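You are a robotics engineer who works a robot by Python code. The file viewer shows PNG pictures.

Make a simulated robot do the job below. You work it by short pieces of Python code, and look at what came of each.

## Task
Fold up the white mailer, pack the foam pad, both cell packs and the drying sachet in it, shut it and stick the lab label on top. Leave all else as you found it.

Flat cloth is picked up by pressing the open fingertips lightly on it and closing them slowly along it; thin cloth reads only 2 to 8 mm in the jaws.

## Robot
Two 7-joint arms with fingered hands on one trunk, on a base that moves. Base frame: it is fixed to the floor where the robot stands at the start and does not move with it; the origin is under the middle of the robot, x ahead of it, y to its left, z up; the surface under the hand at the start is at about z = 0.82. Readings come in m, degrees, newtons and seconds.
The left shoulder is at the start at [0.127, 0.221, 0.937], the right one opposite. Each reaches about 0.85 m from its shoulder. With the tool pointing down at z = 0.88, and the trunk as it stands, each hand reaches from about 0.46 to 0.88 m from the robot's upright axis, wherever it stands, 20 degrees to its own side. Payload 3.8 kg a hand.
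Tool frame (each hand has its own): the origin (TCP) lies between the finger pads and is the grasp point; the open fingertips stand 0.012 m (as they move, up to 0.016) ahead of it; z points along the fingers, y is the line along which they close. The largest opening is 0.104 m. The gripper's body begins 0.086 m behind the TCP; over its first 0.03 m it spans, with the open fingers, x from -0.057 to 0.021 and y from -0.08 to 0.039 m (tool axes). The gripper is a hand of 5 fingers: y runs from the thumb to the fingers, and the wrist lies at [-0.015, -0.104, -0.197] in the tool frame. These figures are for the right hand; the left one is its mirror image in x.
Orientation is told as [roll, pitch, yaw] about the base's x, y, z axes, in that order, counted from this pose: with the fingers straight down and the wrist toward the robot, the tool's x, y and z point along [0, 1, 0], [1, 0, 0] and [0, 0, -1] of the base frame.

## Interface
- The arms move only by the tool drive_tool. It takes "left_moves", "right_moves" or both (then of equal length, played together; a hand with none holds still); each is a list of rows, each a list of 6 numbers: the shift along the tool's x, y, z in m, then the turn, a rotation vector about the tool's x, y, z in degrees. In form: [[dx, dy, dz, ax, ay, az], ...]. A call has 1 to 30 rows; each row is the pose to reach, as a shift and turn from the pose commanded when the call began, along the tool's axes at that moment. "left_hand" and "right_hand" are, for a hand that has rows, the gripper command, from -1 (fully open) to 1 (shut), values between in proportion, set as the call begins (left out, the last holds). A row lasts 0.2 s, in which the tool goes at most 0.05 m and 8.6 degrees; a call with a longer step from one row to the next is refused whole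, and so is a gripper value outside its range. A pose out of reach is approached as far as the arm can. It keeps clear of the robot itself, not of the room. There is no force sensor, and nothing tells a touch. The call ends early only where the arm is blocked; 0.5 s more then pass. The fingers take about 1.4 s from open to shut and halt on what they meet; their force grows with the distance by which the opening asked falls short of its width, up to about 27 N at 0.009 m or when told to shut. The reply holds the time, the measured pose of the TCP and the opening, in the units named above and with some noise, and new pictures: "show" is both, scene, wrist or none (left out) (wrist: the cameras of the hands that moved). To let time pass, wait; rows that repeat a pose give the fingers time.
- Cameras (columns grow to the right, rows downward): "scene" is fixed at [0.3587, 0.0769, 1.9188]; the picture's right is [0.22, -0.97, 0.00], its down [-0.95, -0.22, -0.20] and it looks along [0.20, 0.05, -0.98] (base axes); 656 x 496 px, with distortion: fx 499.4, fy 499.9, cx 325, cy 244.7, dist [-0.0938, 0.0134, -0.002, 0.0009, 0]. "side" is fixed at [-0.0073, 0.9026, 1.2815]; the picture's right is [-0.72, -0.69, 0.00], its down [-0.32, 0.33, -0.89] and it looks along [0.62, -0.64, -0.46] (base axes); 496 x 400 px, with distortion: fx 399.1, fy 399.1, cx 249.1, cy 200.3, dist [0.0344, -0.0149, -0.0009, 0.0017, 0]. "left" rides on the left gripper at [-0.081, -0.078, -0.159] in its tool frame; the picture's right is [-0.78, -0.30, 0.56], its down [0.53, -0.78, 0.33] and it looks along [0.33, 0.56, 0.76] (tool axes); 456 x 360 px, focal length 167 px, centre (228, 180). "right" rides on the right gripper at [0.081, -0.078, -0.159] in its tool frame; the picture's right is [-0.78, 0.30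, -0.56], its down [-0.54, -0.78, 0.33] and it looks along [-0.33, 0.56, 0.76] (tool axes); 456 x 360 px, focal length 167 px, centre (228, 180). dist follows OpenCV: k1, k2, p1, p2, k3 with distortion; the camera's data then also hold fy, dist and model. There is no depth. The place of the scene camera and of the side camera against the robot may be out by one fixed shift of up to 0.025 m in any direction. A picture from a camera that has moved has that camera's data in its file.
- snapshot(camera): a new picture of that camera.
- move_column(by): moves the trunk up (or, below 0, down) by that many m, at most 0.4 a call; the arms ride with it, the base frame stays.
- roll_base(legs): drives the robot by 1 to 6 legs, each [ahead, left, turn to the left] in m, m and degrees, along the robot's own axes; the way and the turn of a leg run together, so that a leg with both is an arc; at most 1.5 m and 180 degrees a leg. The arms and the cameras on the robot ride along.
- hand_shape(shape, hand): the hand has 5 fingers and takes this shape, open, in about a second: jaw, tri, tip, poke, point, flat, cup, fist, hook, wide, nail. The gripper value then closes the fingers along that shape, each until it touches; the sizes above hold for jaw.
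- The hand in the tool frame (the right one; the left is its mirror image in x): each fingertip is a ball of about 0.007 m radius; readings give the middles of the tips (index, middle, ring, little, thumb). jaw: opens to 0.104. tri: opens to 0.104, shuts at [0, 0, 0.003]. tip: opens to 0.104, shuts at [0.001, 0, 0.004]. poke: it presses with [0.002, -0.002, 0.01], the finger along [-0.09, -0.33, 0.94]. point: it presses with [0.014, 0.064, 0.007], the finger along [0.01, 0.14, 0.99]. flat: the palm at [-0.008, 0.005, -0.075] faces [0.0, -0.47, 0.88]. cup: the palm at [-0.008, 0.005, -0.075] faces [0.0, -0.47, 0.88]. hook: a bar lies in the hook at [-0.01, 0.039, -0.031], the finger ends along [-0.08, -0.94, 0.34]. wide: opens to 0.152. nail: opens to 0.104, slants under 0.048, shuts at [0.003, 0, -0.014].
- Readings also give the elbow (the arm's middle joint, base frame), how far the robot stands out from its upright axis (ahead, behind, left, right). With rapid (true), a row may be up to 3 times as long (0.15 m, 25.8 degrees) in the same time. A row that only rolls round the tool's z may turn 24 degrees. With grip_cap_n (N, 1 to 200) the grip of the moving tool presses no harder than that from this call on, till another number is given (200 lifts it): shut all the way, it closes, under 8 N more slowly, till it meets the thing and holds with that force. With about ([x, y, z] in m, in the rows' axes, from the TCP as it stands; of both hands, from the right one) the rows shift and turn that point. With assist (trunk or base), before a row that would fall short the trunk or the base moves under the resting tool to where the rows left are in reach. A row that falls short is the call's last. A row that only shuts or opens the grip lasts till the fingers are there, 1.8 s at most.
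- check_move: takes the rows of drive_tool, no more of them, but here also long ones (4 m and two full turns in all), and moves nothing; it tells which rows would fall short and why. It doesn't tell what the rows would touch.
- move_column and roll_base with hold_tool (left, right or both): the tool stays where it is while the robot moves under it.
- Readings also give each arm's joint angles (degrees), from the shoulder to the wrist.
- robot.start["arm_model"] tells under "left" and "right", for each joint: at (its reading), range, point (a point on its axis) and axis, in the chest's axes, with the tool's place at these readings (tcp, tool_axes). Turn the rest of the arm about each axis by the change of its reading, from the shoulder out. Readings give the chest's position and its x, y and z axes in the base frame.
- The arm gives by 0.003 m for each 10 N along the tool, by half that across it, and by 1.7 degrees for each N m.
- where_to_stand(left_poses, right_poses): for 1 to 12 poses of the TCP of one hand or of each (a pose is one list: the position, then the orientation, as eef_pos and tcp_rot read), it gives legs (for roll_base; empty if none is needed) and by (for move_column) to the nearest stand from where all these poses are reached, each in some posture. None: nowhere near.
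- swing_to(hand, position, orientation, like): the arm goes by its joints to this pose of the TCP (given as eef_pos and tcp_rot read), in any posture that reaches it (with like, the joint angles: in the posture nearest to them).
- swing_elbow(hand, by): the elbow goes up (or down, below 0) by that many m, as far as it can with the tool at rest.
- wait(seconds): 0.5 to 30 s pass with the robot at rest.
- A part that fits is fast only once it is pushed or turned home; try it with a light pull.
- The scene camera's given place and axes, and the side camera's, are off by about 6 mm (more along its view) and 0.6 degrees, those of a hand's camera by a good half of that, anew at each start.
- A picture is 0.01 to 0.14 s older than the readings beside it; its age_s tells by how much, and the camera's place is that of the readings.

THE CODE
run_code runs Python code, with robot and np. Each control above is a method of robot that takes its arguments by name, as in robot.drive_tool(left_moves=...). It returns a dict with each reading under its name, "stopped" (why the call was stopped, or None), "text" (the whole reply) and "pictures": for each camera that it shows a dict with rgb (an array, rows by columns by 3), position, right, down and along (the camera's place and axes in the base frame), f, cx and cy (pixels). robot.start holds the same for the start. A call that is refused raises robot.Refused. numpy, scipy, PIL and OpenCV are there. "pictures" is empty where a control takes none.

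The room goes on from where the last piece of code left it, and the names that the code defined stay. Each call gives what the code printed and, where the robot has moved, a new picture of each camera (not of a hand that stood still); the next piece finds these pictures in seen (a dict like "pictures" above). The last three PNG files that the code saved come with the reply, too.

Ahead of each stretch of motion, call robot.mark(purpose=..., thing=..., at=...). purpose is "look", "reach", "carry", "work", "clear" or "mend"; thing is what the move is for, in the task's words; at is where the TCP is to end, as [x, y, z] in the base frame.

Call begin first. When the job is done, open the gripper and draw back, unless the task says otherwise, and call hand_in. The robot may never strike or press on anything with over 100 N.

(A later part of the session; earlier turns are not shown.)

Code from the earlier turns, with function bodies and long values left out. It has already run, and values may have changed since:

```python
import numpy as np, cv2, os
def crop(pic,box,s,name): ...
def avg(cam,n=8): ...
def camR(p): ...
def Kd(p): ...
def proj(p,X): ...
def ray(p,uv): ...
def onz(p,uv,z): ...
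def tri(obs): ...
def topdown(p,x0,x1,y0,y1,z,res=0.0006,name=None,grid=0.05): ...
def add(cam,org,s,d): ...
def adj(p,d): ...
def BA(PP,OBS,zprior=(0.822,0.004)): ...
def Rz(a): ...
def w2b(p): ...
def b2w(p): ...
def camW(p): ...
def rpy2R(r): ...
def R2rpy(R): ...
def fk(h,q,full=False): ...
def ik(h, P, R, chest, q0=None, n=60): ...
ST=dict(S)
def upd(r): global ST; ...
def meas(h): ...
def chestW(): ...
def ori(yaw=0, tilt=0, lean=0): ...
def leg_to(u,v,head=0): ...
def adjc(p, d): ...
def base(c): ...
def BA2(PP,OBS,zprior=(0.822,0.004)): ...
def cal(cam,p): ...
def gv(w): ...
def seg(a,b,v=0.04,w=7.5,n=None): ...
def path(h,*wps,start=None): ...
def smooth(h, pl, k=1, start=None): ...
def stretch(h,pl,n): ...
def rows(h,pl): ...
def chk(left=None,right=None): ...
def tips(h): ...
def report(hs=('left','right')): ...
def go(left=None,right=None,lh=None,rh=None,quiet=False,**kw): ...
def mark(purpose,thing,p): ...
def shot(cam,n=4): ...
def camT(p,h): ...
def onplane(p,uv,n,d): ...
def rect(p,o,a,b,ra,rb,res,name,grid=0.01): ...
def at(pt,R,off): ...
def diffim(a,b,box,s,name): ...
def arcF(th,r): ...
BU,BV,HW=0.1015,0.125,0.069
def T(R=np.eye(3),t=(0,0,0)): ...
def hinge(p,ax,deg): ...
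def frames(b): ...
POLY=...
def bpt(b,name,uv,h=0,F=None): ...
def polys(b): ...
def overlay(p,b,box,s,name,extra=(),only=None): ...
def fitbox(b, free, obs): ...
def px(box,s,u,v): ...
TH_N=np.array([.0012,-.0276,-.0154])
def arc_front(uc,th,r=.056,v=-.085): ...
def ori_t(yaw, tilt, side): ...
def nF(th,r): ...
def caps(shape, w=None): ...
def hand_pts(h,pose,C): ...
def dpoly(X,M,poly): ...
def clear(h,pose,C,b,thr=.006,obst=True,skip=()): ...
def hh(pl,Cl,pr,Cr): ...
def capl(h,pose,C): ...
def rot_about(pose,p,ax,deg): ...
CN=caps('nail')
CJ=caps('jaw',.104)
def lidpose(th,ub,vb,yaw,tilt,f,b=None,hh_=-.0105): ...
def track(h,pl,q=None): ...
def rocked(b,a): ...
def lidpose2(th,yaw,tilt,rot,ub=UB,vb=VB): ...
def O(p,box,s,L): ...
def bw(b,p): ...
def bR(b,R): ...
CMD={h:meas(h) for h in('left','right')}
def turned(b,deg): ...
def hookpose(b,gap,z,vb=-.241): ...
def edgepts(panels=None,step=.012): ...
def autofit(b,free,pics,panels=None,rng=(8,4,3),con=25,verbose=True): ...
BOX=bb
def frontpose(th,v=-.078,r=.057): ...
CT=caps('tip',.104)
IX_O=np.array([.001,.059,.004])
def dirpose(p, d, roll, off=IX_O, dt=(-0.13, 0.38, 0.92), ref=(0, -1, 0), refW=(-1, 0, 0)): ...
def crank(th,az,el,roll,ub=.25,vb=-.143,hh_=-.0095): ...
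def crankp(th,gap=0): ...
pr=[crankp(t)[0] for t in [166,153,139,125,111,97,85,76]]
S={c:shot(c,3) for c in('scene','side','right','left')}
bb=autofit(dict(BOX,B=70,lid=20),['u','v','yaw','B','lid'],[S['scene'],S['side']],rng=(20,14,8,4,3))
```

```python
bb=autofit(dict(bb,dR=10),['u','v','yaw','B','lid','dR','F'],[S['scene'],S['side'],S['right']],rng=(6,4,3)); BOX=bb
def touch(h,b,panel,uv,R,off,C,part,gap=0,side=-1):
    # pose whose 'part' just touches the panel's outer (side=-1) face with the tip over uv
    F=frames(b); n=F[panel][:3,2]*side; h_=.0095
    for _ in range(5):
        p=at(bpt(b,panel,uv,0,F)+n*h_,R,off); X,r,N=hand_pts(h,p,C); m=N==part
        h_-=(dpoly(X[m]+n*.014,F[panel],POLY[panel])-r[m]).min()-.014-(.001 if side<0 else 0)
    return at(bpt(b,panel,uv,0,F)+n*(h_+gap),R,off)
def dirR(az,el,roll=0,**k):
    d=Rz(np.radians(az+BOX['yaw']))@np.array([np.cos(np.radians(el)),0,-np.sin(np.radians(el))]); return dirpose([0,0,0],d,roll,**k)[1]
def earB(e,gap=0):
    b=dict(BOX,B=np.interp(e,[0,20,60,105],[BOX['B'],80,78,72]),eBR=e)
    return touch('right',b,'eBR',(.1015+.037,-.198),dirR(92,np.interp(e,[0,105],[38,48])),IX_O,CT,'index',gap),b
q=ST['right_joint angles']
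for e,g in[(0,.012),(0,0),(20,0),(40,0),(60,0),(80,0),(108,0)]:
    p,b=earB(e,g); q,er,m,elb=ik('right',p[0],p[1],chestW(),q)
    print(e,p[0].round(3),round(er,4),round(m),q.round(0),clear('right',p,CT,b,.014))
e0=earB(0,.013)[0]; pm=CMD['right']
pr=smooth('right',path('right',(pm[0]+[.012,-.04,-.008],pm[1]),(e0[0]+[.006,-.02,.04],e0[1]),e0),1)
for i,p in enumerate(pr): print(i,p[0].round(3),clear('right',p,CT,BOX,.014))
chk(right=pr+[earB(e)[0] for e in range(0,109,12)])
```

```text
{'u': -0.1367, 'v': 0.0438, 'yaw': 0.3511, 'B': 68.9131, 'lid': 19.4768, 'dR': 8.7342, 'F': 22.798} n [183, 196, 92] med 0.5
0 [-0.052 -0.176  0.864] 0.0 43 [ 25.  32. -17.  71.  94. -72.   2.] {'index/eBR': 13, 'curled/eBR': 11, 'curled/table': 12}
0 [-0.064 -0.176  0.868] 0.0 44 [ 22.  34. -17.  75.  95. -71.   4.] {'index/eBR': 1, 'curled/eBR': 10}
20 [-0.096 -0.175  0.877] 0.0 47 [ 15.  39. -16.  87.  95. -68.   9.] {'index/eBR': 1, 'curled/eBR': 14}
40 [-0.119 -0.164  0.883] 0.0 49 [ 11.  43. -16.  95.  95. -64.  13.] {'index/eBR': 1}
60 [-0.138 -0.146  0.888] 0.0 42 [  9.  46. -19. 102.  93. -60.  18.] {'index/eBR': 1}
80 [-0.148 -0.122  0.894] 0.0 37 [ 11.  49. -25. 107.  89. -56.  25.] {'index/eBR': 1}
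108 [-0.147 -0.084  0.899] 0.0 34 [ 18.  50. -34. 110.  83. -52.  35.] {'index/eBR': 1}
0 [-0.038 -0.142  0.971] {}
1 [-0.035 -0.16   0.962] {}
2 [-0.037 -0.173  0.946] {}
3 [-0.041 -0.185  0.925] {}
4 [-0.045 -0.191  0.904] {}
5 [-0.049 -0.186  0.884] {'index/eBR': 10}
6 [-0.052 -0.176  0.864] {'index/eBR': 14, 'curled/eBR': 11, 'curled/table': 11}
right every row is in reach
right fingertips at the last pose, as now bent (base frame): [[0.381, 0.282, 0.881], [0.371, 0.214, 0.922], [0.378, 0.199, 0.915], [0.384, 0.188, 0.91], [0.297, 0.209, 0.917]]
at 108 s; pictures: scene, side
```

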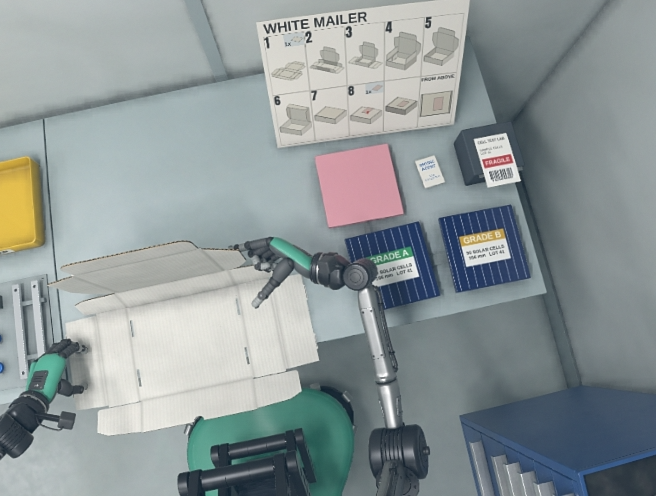

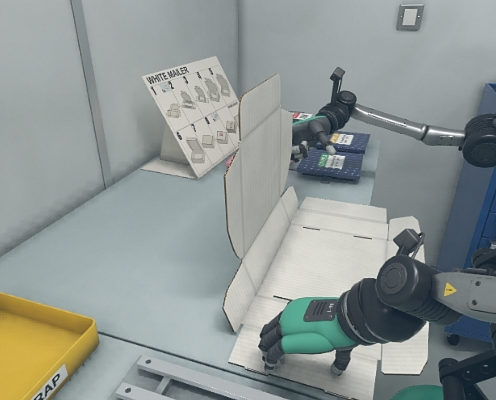

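```python
mark('reach','white mailer',e0[0])
go(right=pr,quiet=True)
pr=[earB(e)[0] for e in [3,16,32,48,64,80,95,108]]
mark('work','white mailer',pr[-1][0])
go(right=pr)
S={c:shot(c,3) for c in('scene','side','right')}
bb=autofit(dict(BOX,eBR=106,B=72),['u','v','yaw','B','lid'],[S['scene'],S['side']],rng=(14,8,4,3))
overlay(S['scene'],bb,(40,220,360,450),3,'a.png');overlay(S['side'],bb,(200,100,496,400),2.6,'b.png'); overlay(S['right'],bb,(0,0,456,360),2,'c.png')
```

```text
t 112.5
right at [-0.1463 -0.0841  0.9007] off mm [0.4 0.  1.6] deg [-0.2 -0.2 -0.2] w 0.0997 q [6.2, 28.2, -12.4, 110.6, 67.9, -73.0, 29.4] elb [-0.47 -0.36  0.98]
   tips tool [0.0007, 0.055, 0.0038] [0.0005, -0.059, 0.0025] W [[-0.0974, -0.0663, 0.8827], [-0.2014, -0.0977, 0.9172]]
{'u': -0.1399, 'v': 0.0426, 'yaw': -0.4549, 'B': 70.3396, 'lid': 19.1471} n [158, 165] med 0.51
at 113 s; pictures: scene, right, side, a.png, b.png, c.png
```

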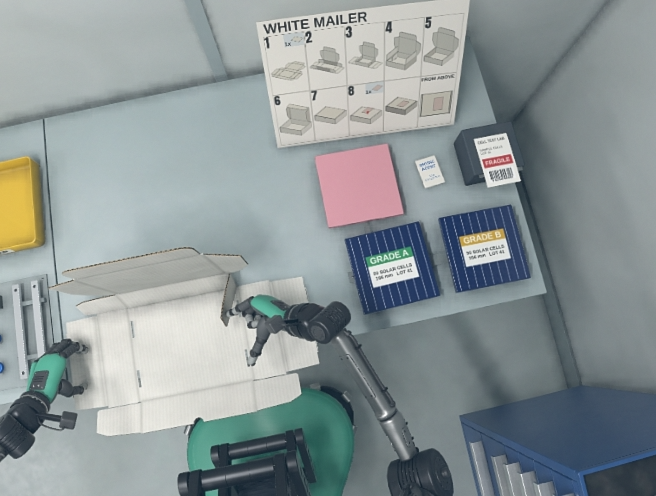

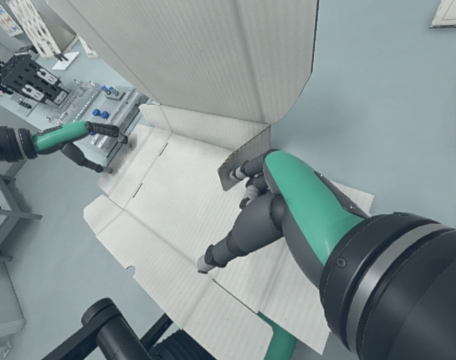

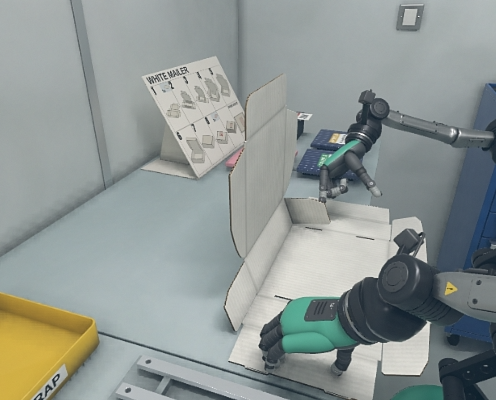

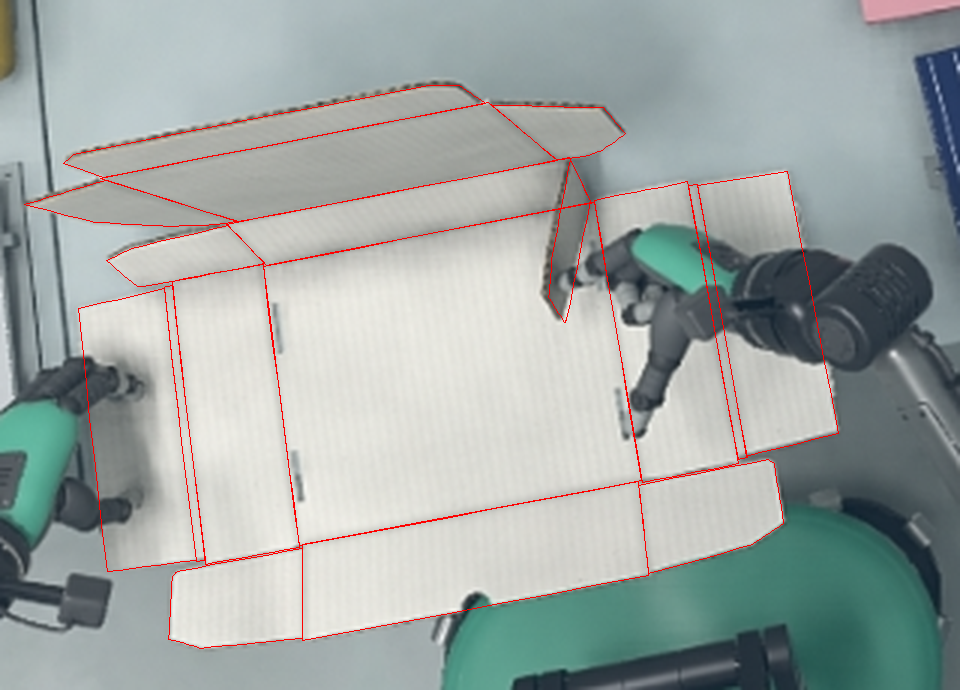

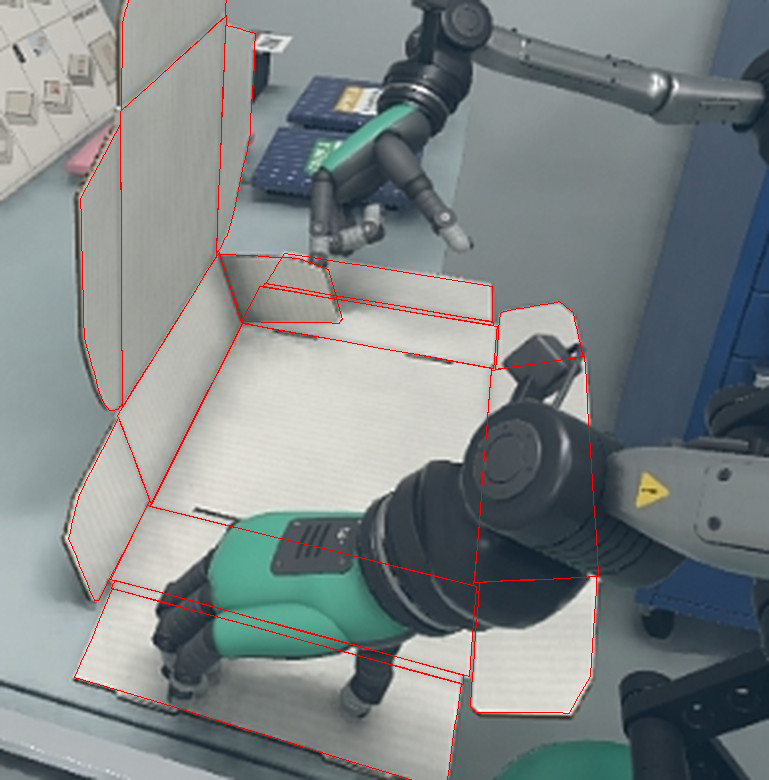

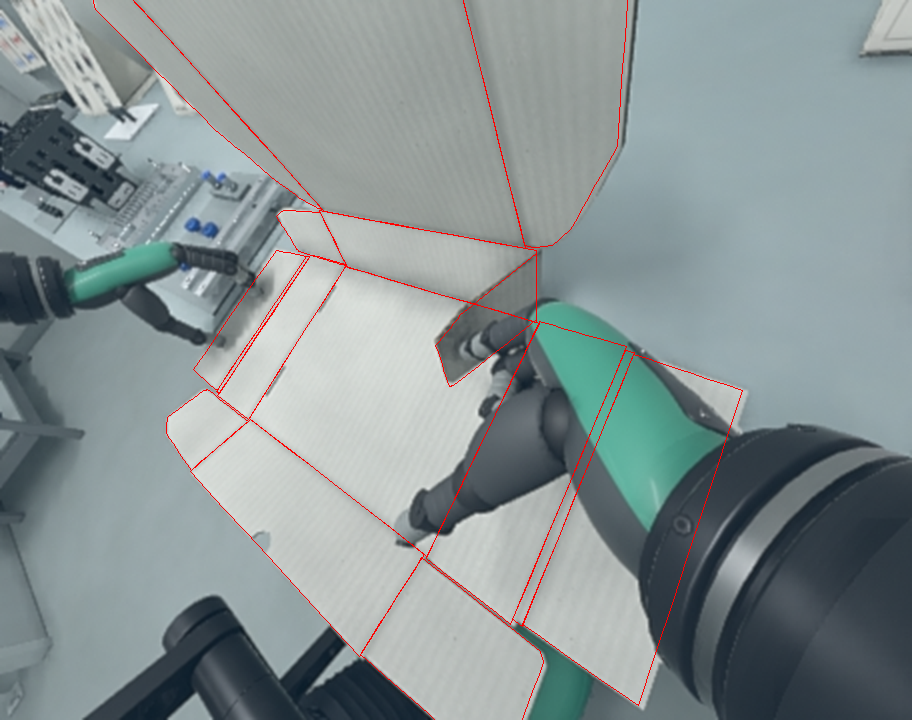

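```python
BOX=dict(bb,eBR=54,B=69,F=23)
def frontp(th,gap=0):
    b=dict(BOX,F=th); f=np.clip((th-20)/115,0,1)
    return touch('right',b,'F',(-BU-.056,-.07),bR(BOX,ori(42-27*f,33-30*f)),TH_N,CN,'thumb',gap),b
Rl=bR(BOX,ori(-80,-.5)); Lh=(bw(BOX,(.012,.04,0))*[1,1,0]+[0,0,.8345],Rl)
q=ST['right_joint angles']
for th,g in[(23,.006),(23,0),(45,0),(70,0),(95,0),(120,0),(136,0)]:
    p,b=frontp(th,g); q,er,m,elb=ik('right',p[0],p[1],chestW(),q)
    print(th,p[0].round(3),round(er,4),round(m),q.round(0),clear('right',p,CN,b,.014),hh(Lh,CJ,p,CN))
print(clear('left',Lh,CJ,dict(BOX,F=136),.03,skip=('base',),obst=False))
f0=frontp(23,.005)[0]; pm=CMD['right']
dirin=np.array([np.cos(np.radians(30)),np.sin(np.radians(30)),0])
pre=(f0[0]-dirin*.036+[0,0,.004],f0[1])
w1=(pm[0]+[.008,-.06,.015],pm[1]); w2=(np.array([-.25,-.13,.905]),bR(BOX,ori(45,33,0)))
pr=smooth('right',path('right',w1,w2,(pre[0]+[.003,-.012,.05],pre[1]),pre),1)+path('right',f0+(.02,),start=pre)
q=ST['right_joint angles']
for i,p in enumerate(pr):
    q,er,m,elb=ik('right',p[0],p[1],chestW(),q); print(i,p[0].round(3),round(er,4),q.round(0),clear('right',p,CT if i<5 else CN,BOX,.012))
chk(right=pr+[frontp(t)[0] for t in range(25,137,14)])
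```

```text
23 [-0.276 -0.006  0.829] 0.0 15 [-31.  33. -35. 129. -16. -15.  20.] {'thumb/F': 7, 'curled/F': 13, 'thenar/F': 11} (115, 'index', 'curled')
23 [-0.273 -0.006  0.834] 0.0 14 [-22.  42. -44. 130. -37. -20.  49.] {'thumb/F': 1, 'thenar/F': 14} (113, 'palm', 'index')
45 [-0.263 -0.009  0.851] 0.0 9 [ -6.  47. -58. 135. -33. -40.  55.] {'thumb/F': 1} (97, 'palm', 'index')
70 [-0.244 -0.012  0.865] 0.0 7 [ -2.  41. -57. 137. -21. -54.  47.] {'thumb/F': 1} (74, 'palm', 'index')
95 [-0.22  -0.015  0.87 ] 0.0 9 [  3.  34. -54. 135. -13. -66.  43.] {'thumb/F': 1} (51, 'palm', 'index')
120 [-0.196 -0.019  0.864] 0.0 14 [  8.  28. -52. 130.  -7. -76.  43.] {'thumb/F': 1} (31, 'index', 'index')
136 [-0.182 -0.021  0.855] 0.0 18 [ 13.  26. -53. 126.  -4. -80.  45.] {'thumb/F': 1} (20, 'index', 'index')
{'thumb/oL': 20}
0 [-0.143 -0.114  0.907] 0.0 [ 14.  50. -27. 109.  86. -57.  31.] {'index/eBR': 6, 'curled/eBR': 1}
1 [-0.143 -0.136  0.912] 0.0 [ 13.  54. -25. 110.  90. -56.  27.] {'index/eBR': -1}
2 [-0.15  -0.143  0.913] 0.0 [ 10.  57. -24. 113.  89. -52.  24.] {'index/eBR': 4}
3 [-0.161 -0.141  0.912] 0.0 [  7.  62. -25. 118.  87. -44.  21.] {}
4 [-0.172 -0.14   0.911] 0.0 [  6.  69. -29. 123.  85. -34.  20.] {}
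5 [-0.183 -0.138  0.91 ] 0.0 [ 11.  76. -38. 127.  79. -24.  21.] {}
6 [-0.194 -0.137  0.91 ] 0.0 [ 14.  81. -46. 131.  66. -16.  29.] {}
7 [-0.206 -0.136  0.909] 0.0 [ 10.  83. -46. 134.  40. -11.  47.] {}
8 [-0.217 -0.134  0.908] 0.0 [ -4.  84. -36. 137.   4. -10.  72.] {}
9 [-0.228 -0.133  0.907] 0.0 [-23.  83. -21. 139. -26. -11.  92.] {}
10 [-0.239 -0.131  0.906] 0.0 [-42.  74.  -5. 141. -22.  -8.  72.] {}
11 [-0.252 -0.123  0.903] 0.0 [-45.  66.  -5. 142. -19.  -7.  57.] {}
12 [-0.268 -0.099  0.898] 0.0 [-41.  63. -15. 143. -32. -12.  62.] {}
13 [-0.286 -0.068  0.891] 0.0 [-14.  70. -50. 144. -53. -28.  83.] {}
14 [-0.299 -0.043  0.879] 0.0 [ -9.  64. -60. 142. -54. -33.  78.] {}
15 [-0.305 -0.03   0.859] 0.0 [-10.  59. -62. 138. -57. -32.  78.] {}
16 [-0.306 -0.024  0.834] 0.0 [-11.  56. -62. 133. -62. -30.  81.] {'index/F': 7, 'curled/F': 8}
17 [-0.291 -0.015  0.832] 0.0 [-10.  52. -59. 131. -56. -28.  75.] {'thumb/F': 10, 'index/F': 12, 'curled/F': 10}
18 [-0.275 -0.006  0.83 ] 0.0 [ -9.  49. -57. 129. -50. -27.  69.] {'thumb/F': 6, 'thenar/F': 12}
right every row is in reach
right fingertips at the last pose, as now bent (base frame): [[0.312, 0.322, 0.865], [0.271, 0.272, 0.91], [0.279, 0.257, 0.917], [0.286, 0.247, 0.924], [0.228, 0.245, 0.855]]
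at 113 s; pictures: scene, side
```

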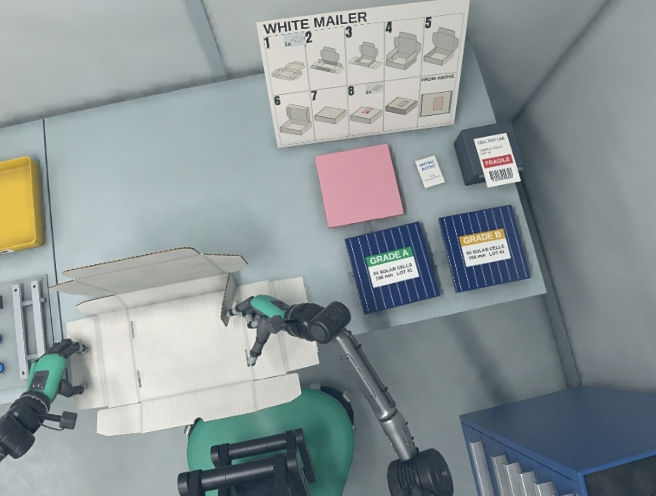

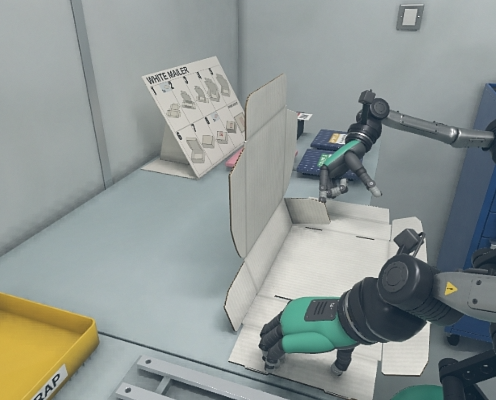

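```python
w1=earB(72)[0]; w1=(w1[0]+[-.004,0,.004],w1[1]); w2=(np.array([-.24,-.10,.886]),bR(BOX,ori(48,36,6)))
pr=smooth('right',path('right',w1,w2,(pre[0]+[.003,-.008,.045],pre[1]),pre),1)+path('right',f0+(.02,),start=pre)
pl=smooth('left',path('left',(CMD['left'][0]+[0,-.003,.03],CMD['left'][1]),(Lh[0]+[0,.01,.024],Rl),(Lh[0]+[0,0,.003],Rl)),1)+[(Lh[0]+[0,0,-.003],Rl),(Lh[0]+[0,0,-.008],Rl)]
for i,p in enumerate(pr): print(i,p[0].round(3),clear('right',p,CT if i<4 else CN,BOX,.010),clear('left',pl[min(i,len(pl)-1)],CJ,BOX,.008,obst=False))
t=robot.check_move(right_moves=rows('right',pr))['text']; print(t[:200]); t2=robot.check_move(left_moves=rows('left',pl))['text']; print(t2[:200])
if 'every row' in t and 'every row' in t2:
    mark('reach','white mailer',f0[0])
    go(pl,pr,lh=-1,rh=gv(.04))
    S={c:shot(c,3) for c in('scene','side','right','left')}
    bb=autofit(BOX,['u','v','yaw','B','lid','F','eBR'],[S['scene'],S['side']],rng=(8,4,3))
    overlay(S['scene'],bb,(40,220,360,450),3,'a.png'); overlay(S['right'],bb,(0,0,456,360),2,'c.png')
```

```text
0 [-0.151 -0.109  0.897] {'index/eBR': 5, 'curled/eBR': 0} {}
1 [-0.156 -0.126  0.896] {'index/eBR': -2, 'curled/eBR': 9} {}
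2 [-0.163 -0.13   0.895] {'index/eBR': 4} {}
3 [-0.171 -0.127  0.894] {} {}
4 [-0.18  -0.123  0.893] {} {}
5 [-0.189 -0.12   0.892] {} {}
6 [-0.197 -0.117  0.891] {} {}
7 [-0.206 -0.113  0.89 ] {} {}
8 [-0.214 -0.11   0.889] {} {}
9 [-0.223 -0.107  0.888] {} {}
10 [-0.231 -0.103  0.887] {} {}
11 [-0.243 -0.095  0.886] {} {'thumb/base': 5, 'middle/base': 4, 'index/base': 4}
12 [-0.261 -0.077  0.884] {} {'thumb/base': -1, 'ring/base': 2, 'middle/base': -2, 'index/base': -2}
13 [-0.282 -0.055  0.881] {} {'thumb/base': -6, 'ring/base': -3, 'middle/base': -7, 'index/base': -7}
14 [-0.299 -0.037  0.874] {} {'thumb/base': -6, 'ring/base': -3, 'middle/base': -7, 'index/base': -7}
15 [-0.305 -0.028  0.856] {} {'thumb/base': -6, 'ring/base': -3, 'middle/base': -7, 'index/base': -7}
16 [-0.306 -0.024  0.834] {'index/F': 7, 'curled/F': 8} {'thumb/base': -6, 'ring/base': -3, 'middle/base': -7, 'index/base': -7}
17 [-0.291 -0.015  0.832] {'curled/F': 10} {'thumb/base': -6, 'ring/base': -3, 'middle/base': -7, 'index/base': -7}
18 [-0.275 -0.006  0.83 ] {'thumb/F': 6} {'thumb/base': -6, 'ring/base': -3, 'middle/base': -7, 'index/base': -7}
every row is in reach
right fingertips at the last pose, as now bent (base frame): [[0.21, 0.306, 0.857], [0.188, 0.232, 0.869], [0.2, 0.219, 0.874], [0.209, 0.21, 0.879], [0.171, 0.217, 0.798]]
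every row is in reach
left fingertips at the last pose, as now bent (base frame): [[0.305, 0.37, 0.822], [0.319, 0.379, 0.822], [0.332, 0.388, 0.825], [0.346, 0.396, 0.838], [0.267, 0.435, 0.825]]
t 117.5
left at [-0.1248  0.0806  0.8339] off mm [ 2.8 -1.9  7.4] deg [-1.7 -1.   0.2] w 0.0956 q [71.5, 51.9, -97.7, 103.1, 94.9, -36.1, -40.4] elb [-0.32  0.43  1.15]
   tips tool [-0.006, 0.0579, 0.0031] [-0.0002, -0.0604, 0.0011] W [[-0.1209, 0.0225, 0.832], [-0.1351, 0.1401, 0.8314]]
right at [-0.2752 -0.006   0.8316] off mm [0.1 0.4 1.8] deg [-0.1 -0.1 -0.2] w 0.04 q [-43.5, 11.4, -21.1, 129.6, 42.4, -21.2, -54.7] elb [-0.7  -0.27  1.02]
   tips tool [0.0013, 0.0266, -0.0129] [0.0006, -0.027, -0.0149] W [[-0.2642, 0.0052, 0.8567], [-0.2989, -0.0256, 0.8298]]
{'u': -0.1393, 'v': 0.0428, 'yaw': -0.3342, 'B': 70.3795, 'lid': 18.3378, 'F': 20.144, 'eBR': 52.8363} n [193, 133] med 0.49
at 118 s; pictures: scene, right, left, side, a.png, c.png
```

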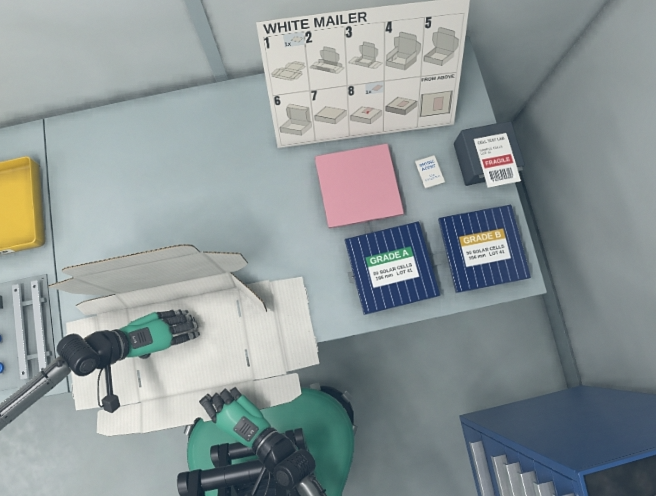

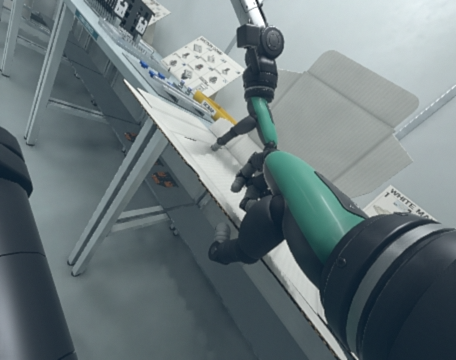

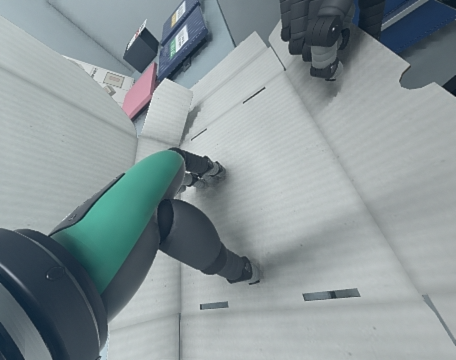

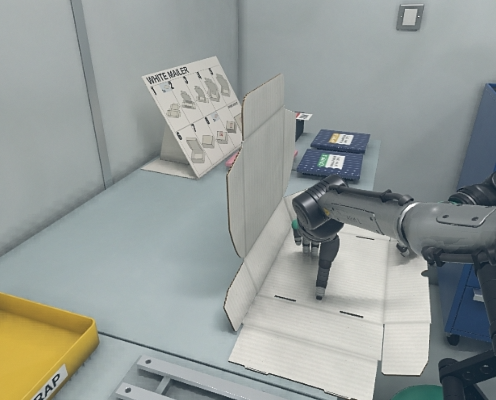

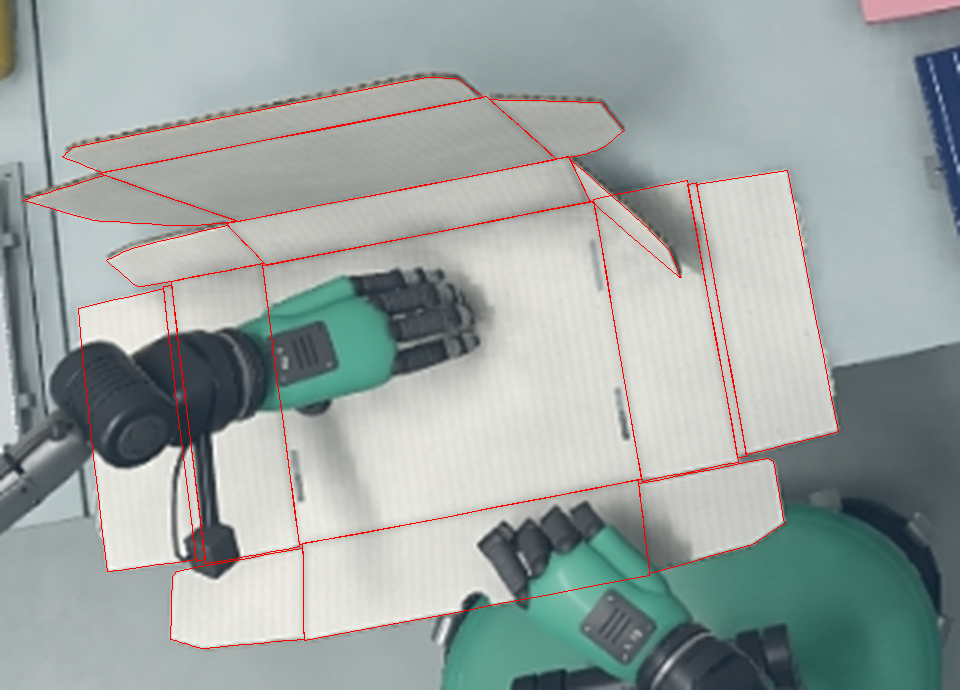

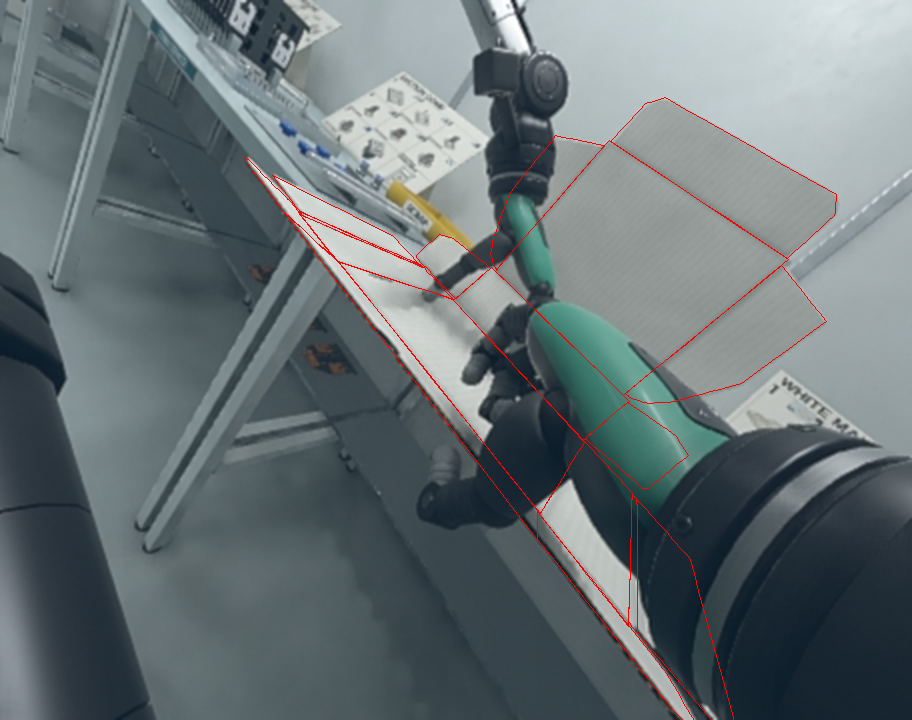

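```python
BOX=dict(bb,F=22)
pr=[frontp(t)[0] for t in [26,38,53,69,85,101,116,128,134]]
print(robot.check_move(right_moves=rows('right',pr))['text'][:150])
mark('work','white mailer',pr[-1][0])
go(right=pr)
S={c:shot(c,3) for c in('scene','side','right','left')}
bb=autofit(dict(BOX,F=132),['u','v','yaw','F'],[S['scene'],S['side'],S['left']],rng=(8,4,3))
overlay(S['scene'],bb,(40,220,360,450),3,'a.png'); overlay(S['left'],bb,(0,0,456,360),2,'c.png')
```

```text
every row is in reach
right fingertips at the last pose, as now bent (base frame): [[0.3, 0.306, 0.872], [0.282, 0.276, 0.904], [0.29, 0.262, 0.912], 
t 124.0
right at [-0.1865 -0.021   0.8575] off mm [-3.7 -0.3  1.5] deg [-0.1  0.3  0.2] w 0.0411 q [-0.8, 15.3, -41.0, 127.1, -10.3, -78.4, 28.9] elb [-0.51 -0.29  0.94]
   tips tool [0.0013, 0.0266, -0.0129] [0.0032, -0.0269, -0.0158] W [[-0.1618, -0.013, 0.8718], [-0.2141, -0.0251, 0.8719]]
{'u': -0.132, 'v': 0.0399, 'yaw': 0.9888, 'F': 119.3618} n [177, 156, 27] med 0.84
at 125 s; pictures: scene, right, left, side, a.png, c.png
```

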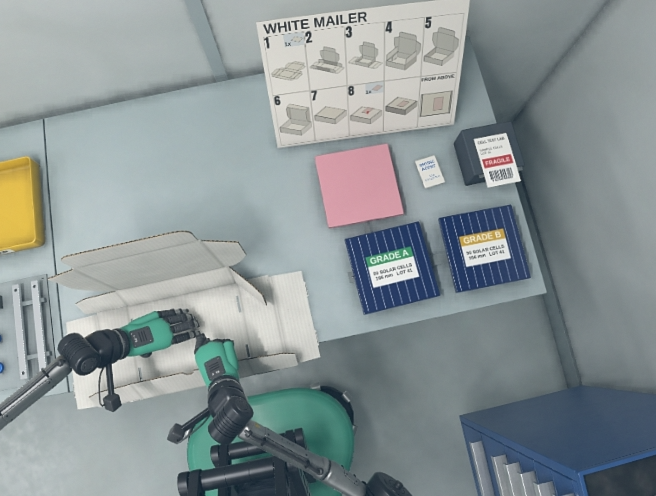

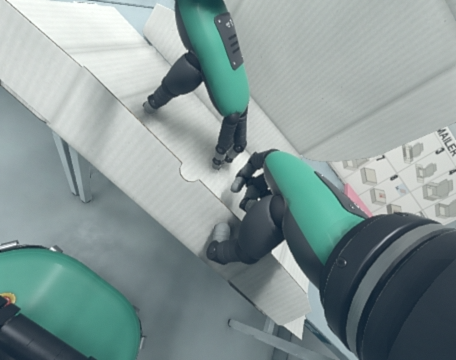

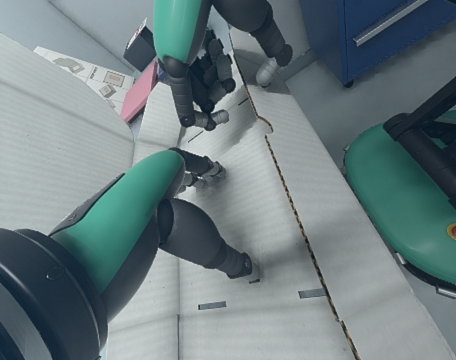

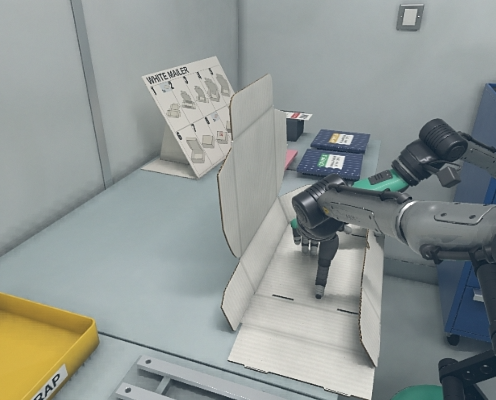

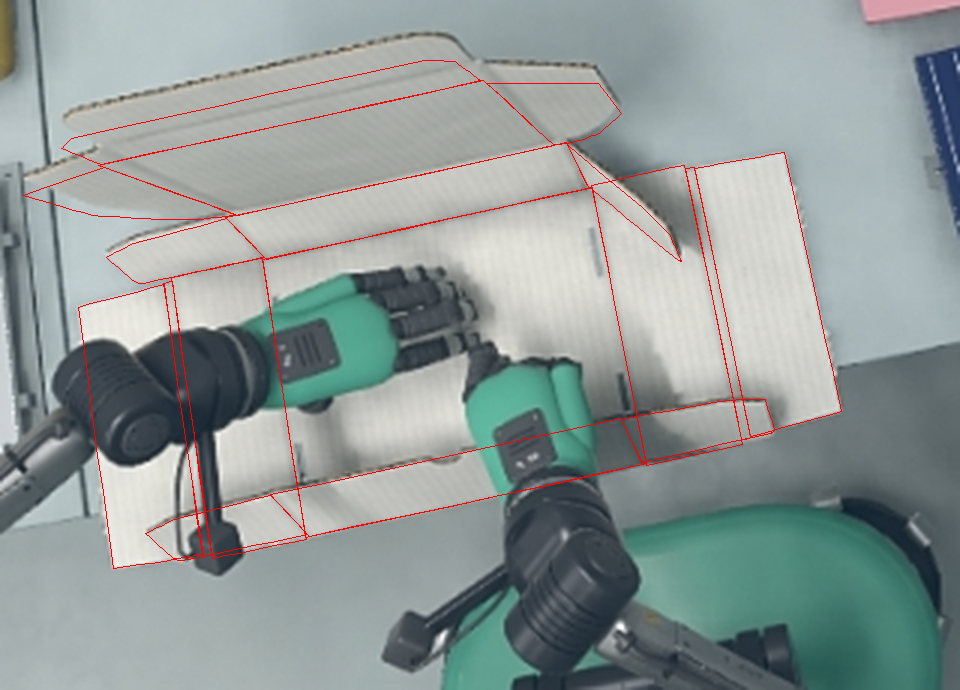

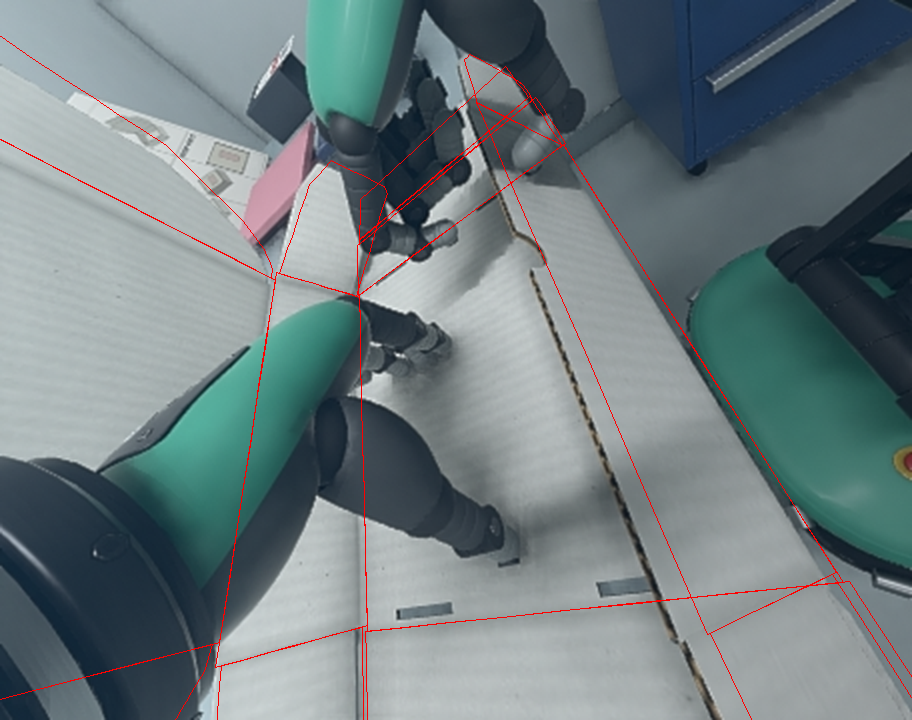

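```python
upd(robot.snapshot(camera='left')); report()
bb=autofit(dict(bb,B=66,lid=17,F=122),['u','v','yaw','F','B','lid','eFR','eFL','eBL'],[S['scene'],S['side']],rng=(10,6,4,3))
overlay(S['scene'],bb,(40,220,360,450),3,'a.png'); overlay(S['side'],bb,(180,60,496,400),2.4,'b.png'); overlay(S['right'],bb,(0,0,456,360),2,'c.png'); print(ST['time'],ST['chest position'],ST['robot x, y, heading'])
```

```text
left at [-0.124   0.0794  0.8323] off mm [ 3.6 -3.1  5.8] deg [-1.2 -1.   0.4] w 0.0946 q [71.7, 51.7, -97.8, 102.9, 94.3, -36.1, -39.7] elb [-0.32  0.42  1.15]
   tips tool [-0.006, 0.0579, 0.0031] [-0.0001, -0.059, 0.0015] W [[-0.1199, 0.0213, 0.83], [-0.1342, 0.1375, 0.8299]]
right at [-0.1865 -0.021   0.8575] off mm [-3.7 -0.3  1.5] deg [-0.1  0.3  0.2] w 0.0411 q [-0.8, 15.3, -41.0, 127.1, -10.3, -78.4, 28.9] elb [-0.51 -0.29  0.94]
   tips tool [0.0013, 0.0266, -0.0129] [0.0032, -0.0269, -0.0158] W [[-0.1618, -0.013, 0.8718], [-0.2141, -0.0251, 0.8719]]
{'u': -0.1332, 'v': 0.0404, 'yaw': 0.8346, 'F': 120.5252, 'B': 66.8652, 'lid': 19.2244, 'eFR': -0.7286, 'eFL': -0.657, 'eBL': -0.9099} n [205, 202] med 0.47
124.0 [-0.0607, 0.1428, 1.2352] [-0.0471, 0.1481, 24.5]
at 125 s; pictures: a.png, b.png, c.png
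```

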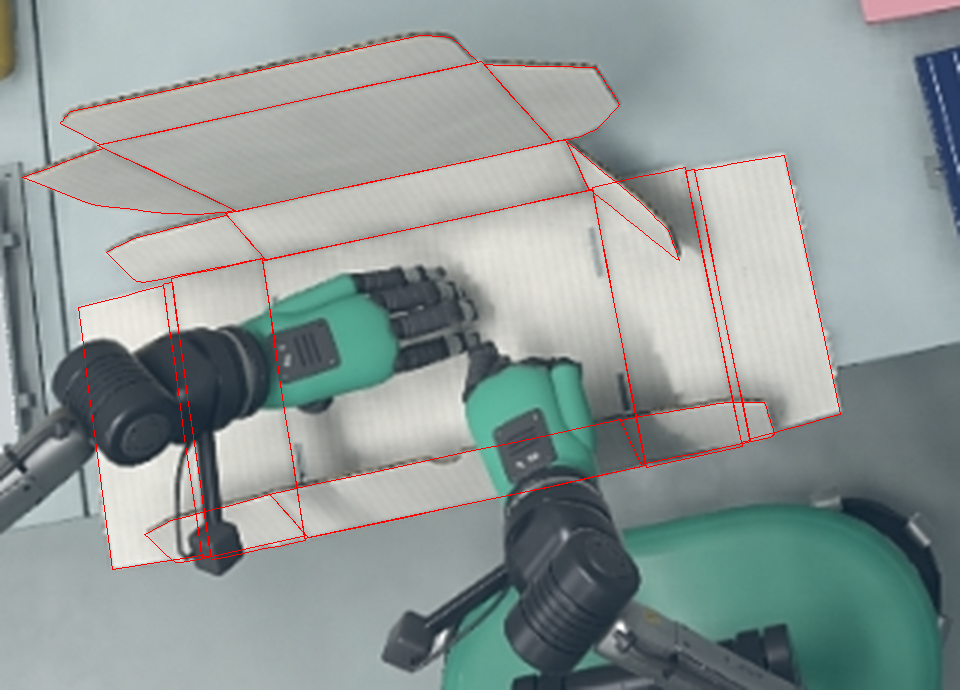

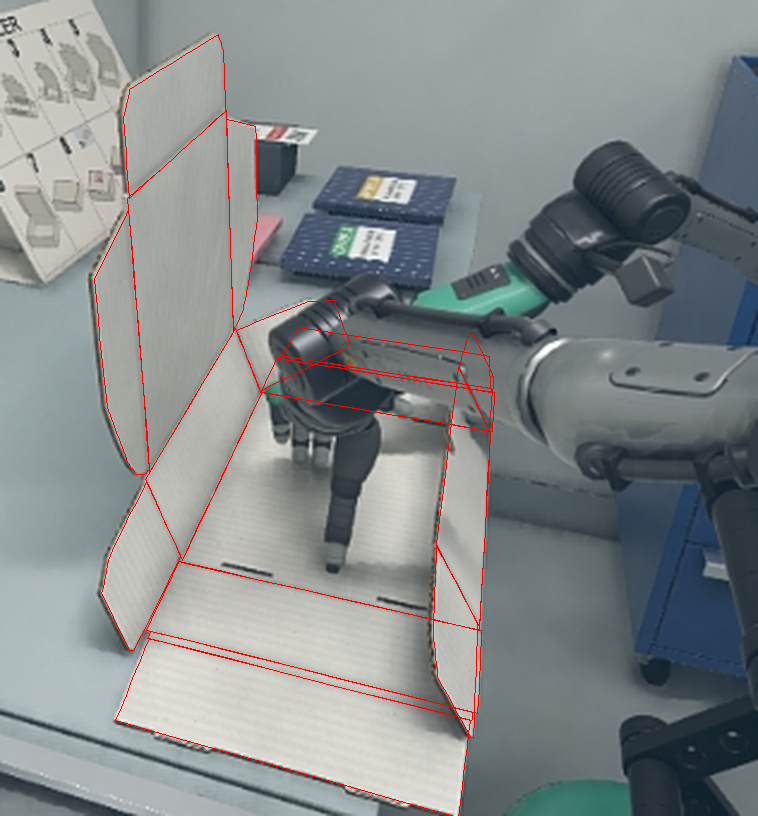

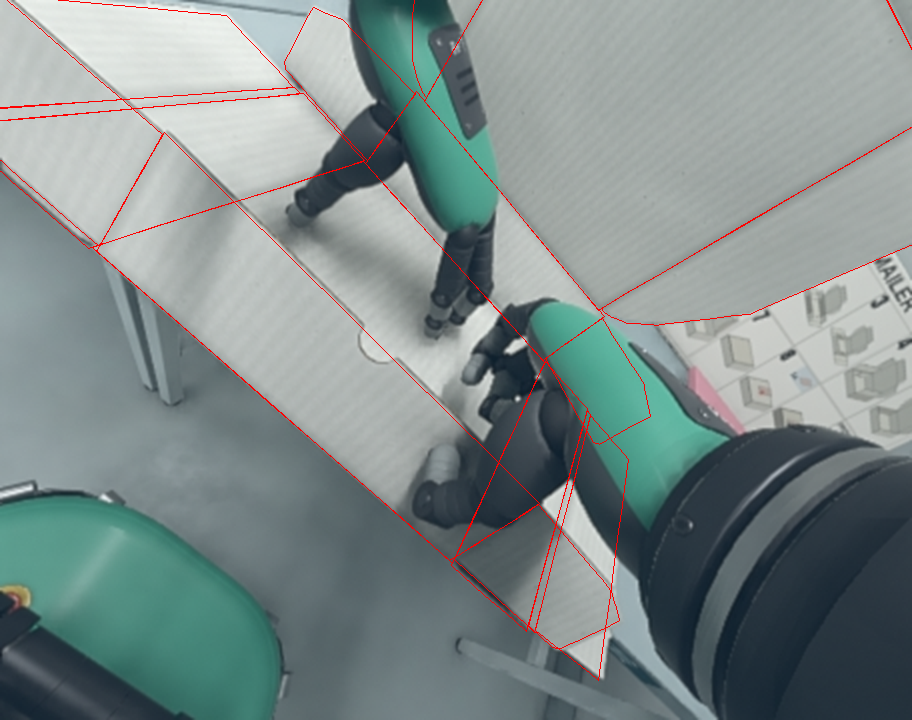

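```python
SL=shot('left',6); SR=shot('right',6)
crop(SL,(170,140,310,310),5,'a.png'); crop(SR,(125,70,265,190),6,'b.png')
crop(S['side'],(280,200,370,320),7,'c.png'); print(SL['position'],S['left']['position'])
```

```text
[-0.2131564   0.13986308  0.98164199] [-0.2131564   0.13986308  0.98164199]
at 125 s; pictures: a.png, b.png, c.png
```

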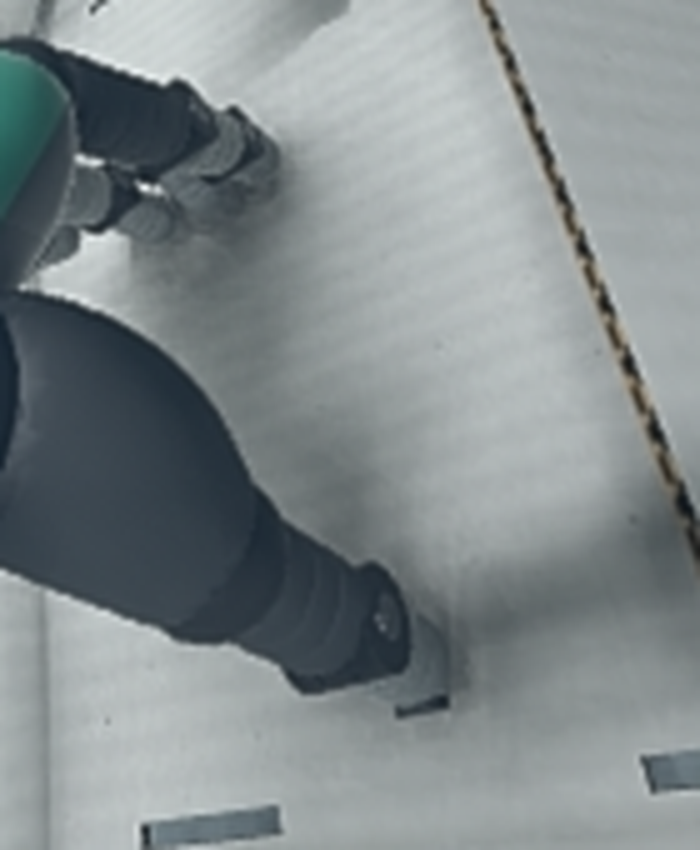

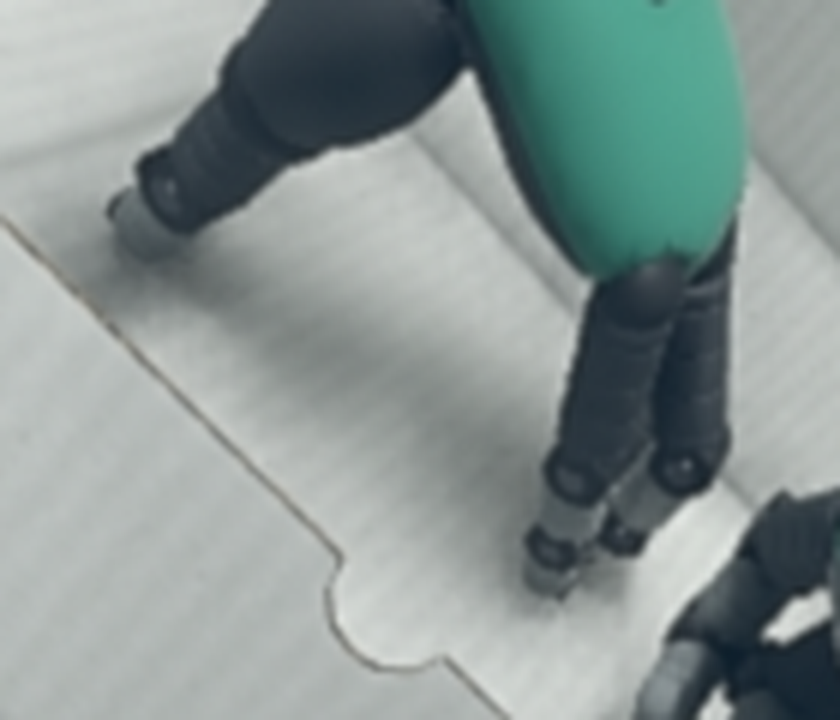

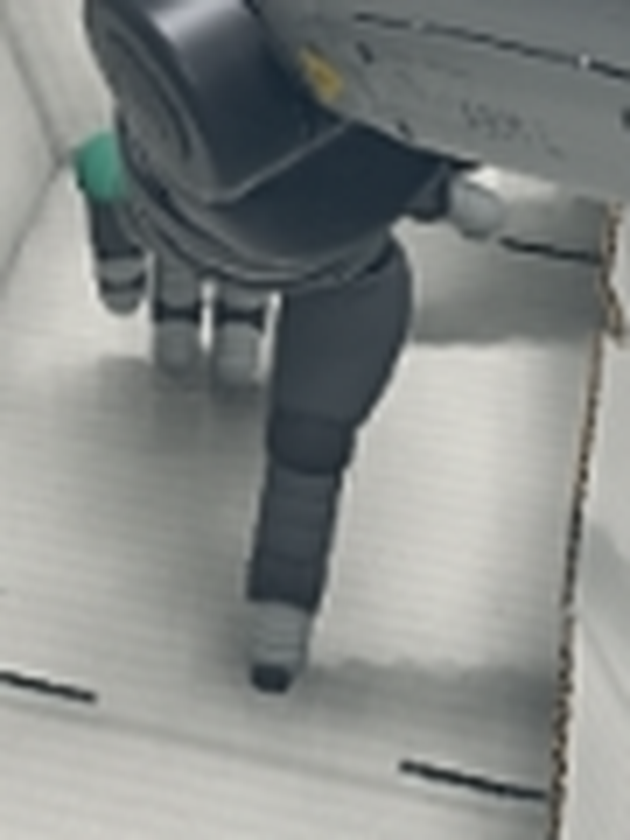

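```python
BOX=dict(bb,eFR=0,eFL=0,eBL=0)
pr=[frontp(t)[0] for t in [130,137]]
print([ (p[0]-CMD['right'][0]).round(4) for p in pr], hh(meas('left'),CJ,pr[-1],CN))
go(right=pr); report(('left',))
S={c:shot(c,3) for c in('scene','side','right','left')}
bb=autofit(dict(BOX,F=131),['u','v','yaw','F','B','lid','eFR','eFL'],[S['scene'],S['side']],rng=(8,4,3))
overlay(S['side'],bb,(180,60,496,400),2.4,'b.png')
```

```text
[array([ 0.0041, -0.0028,  0.0025]), array([ 0.0099, -0.0034, -0.0018])] (19, 'index', 'index')
t 125.6
right at [-0.175  -0.0249  0.8575] off mm [-2.  -0.8  3.3] deg [ 0.3  0.4 -0. ] w 0.0404 q [0.9, 15.3, -39.5, 125.6, -7.3, -77.9, 27.5] elb [-0.5  -0.29  0.94]
   tips tool [0.0013, 0.0266, -0.0129] [0.005, -0.0285, -0.0156] W [[-0.1503, -0.0167, 0.8716], [-0.2044, -0.0281, 0.8718]]
left at [-0.1243  0.0781  0.8338] off mm [ 3.3 -4.4  7.3] deg [-1.5 -1.   0.3] w 0.0972 q [71.6, 51.6, -97.8, 102.9, 94.5, -36.0, -40.0] elb [-0.32  0.42  1.15]
   tips tool [-0.006, 0.0579, 0.0031] [0.0005, -0.06, 0.0009] W [[-0.1203, 0.02, 0.8317], [-0.134, 0.1373, 0.8318]]
{'u': -0.1332, 'v': 0.0405, 'yaw': 0.8068, 'F': 130.5453, 'B': 66.6727, 'lid': 19.4558, 'eFR': -1.0044, 'eFL': -0.8366} n [202, 199] med 0.48
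at 126 s; pictures: scene, right, left, side, b.png
```

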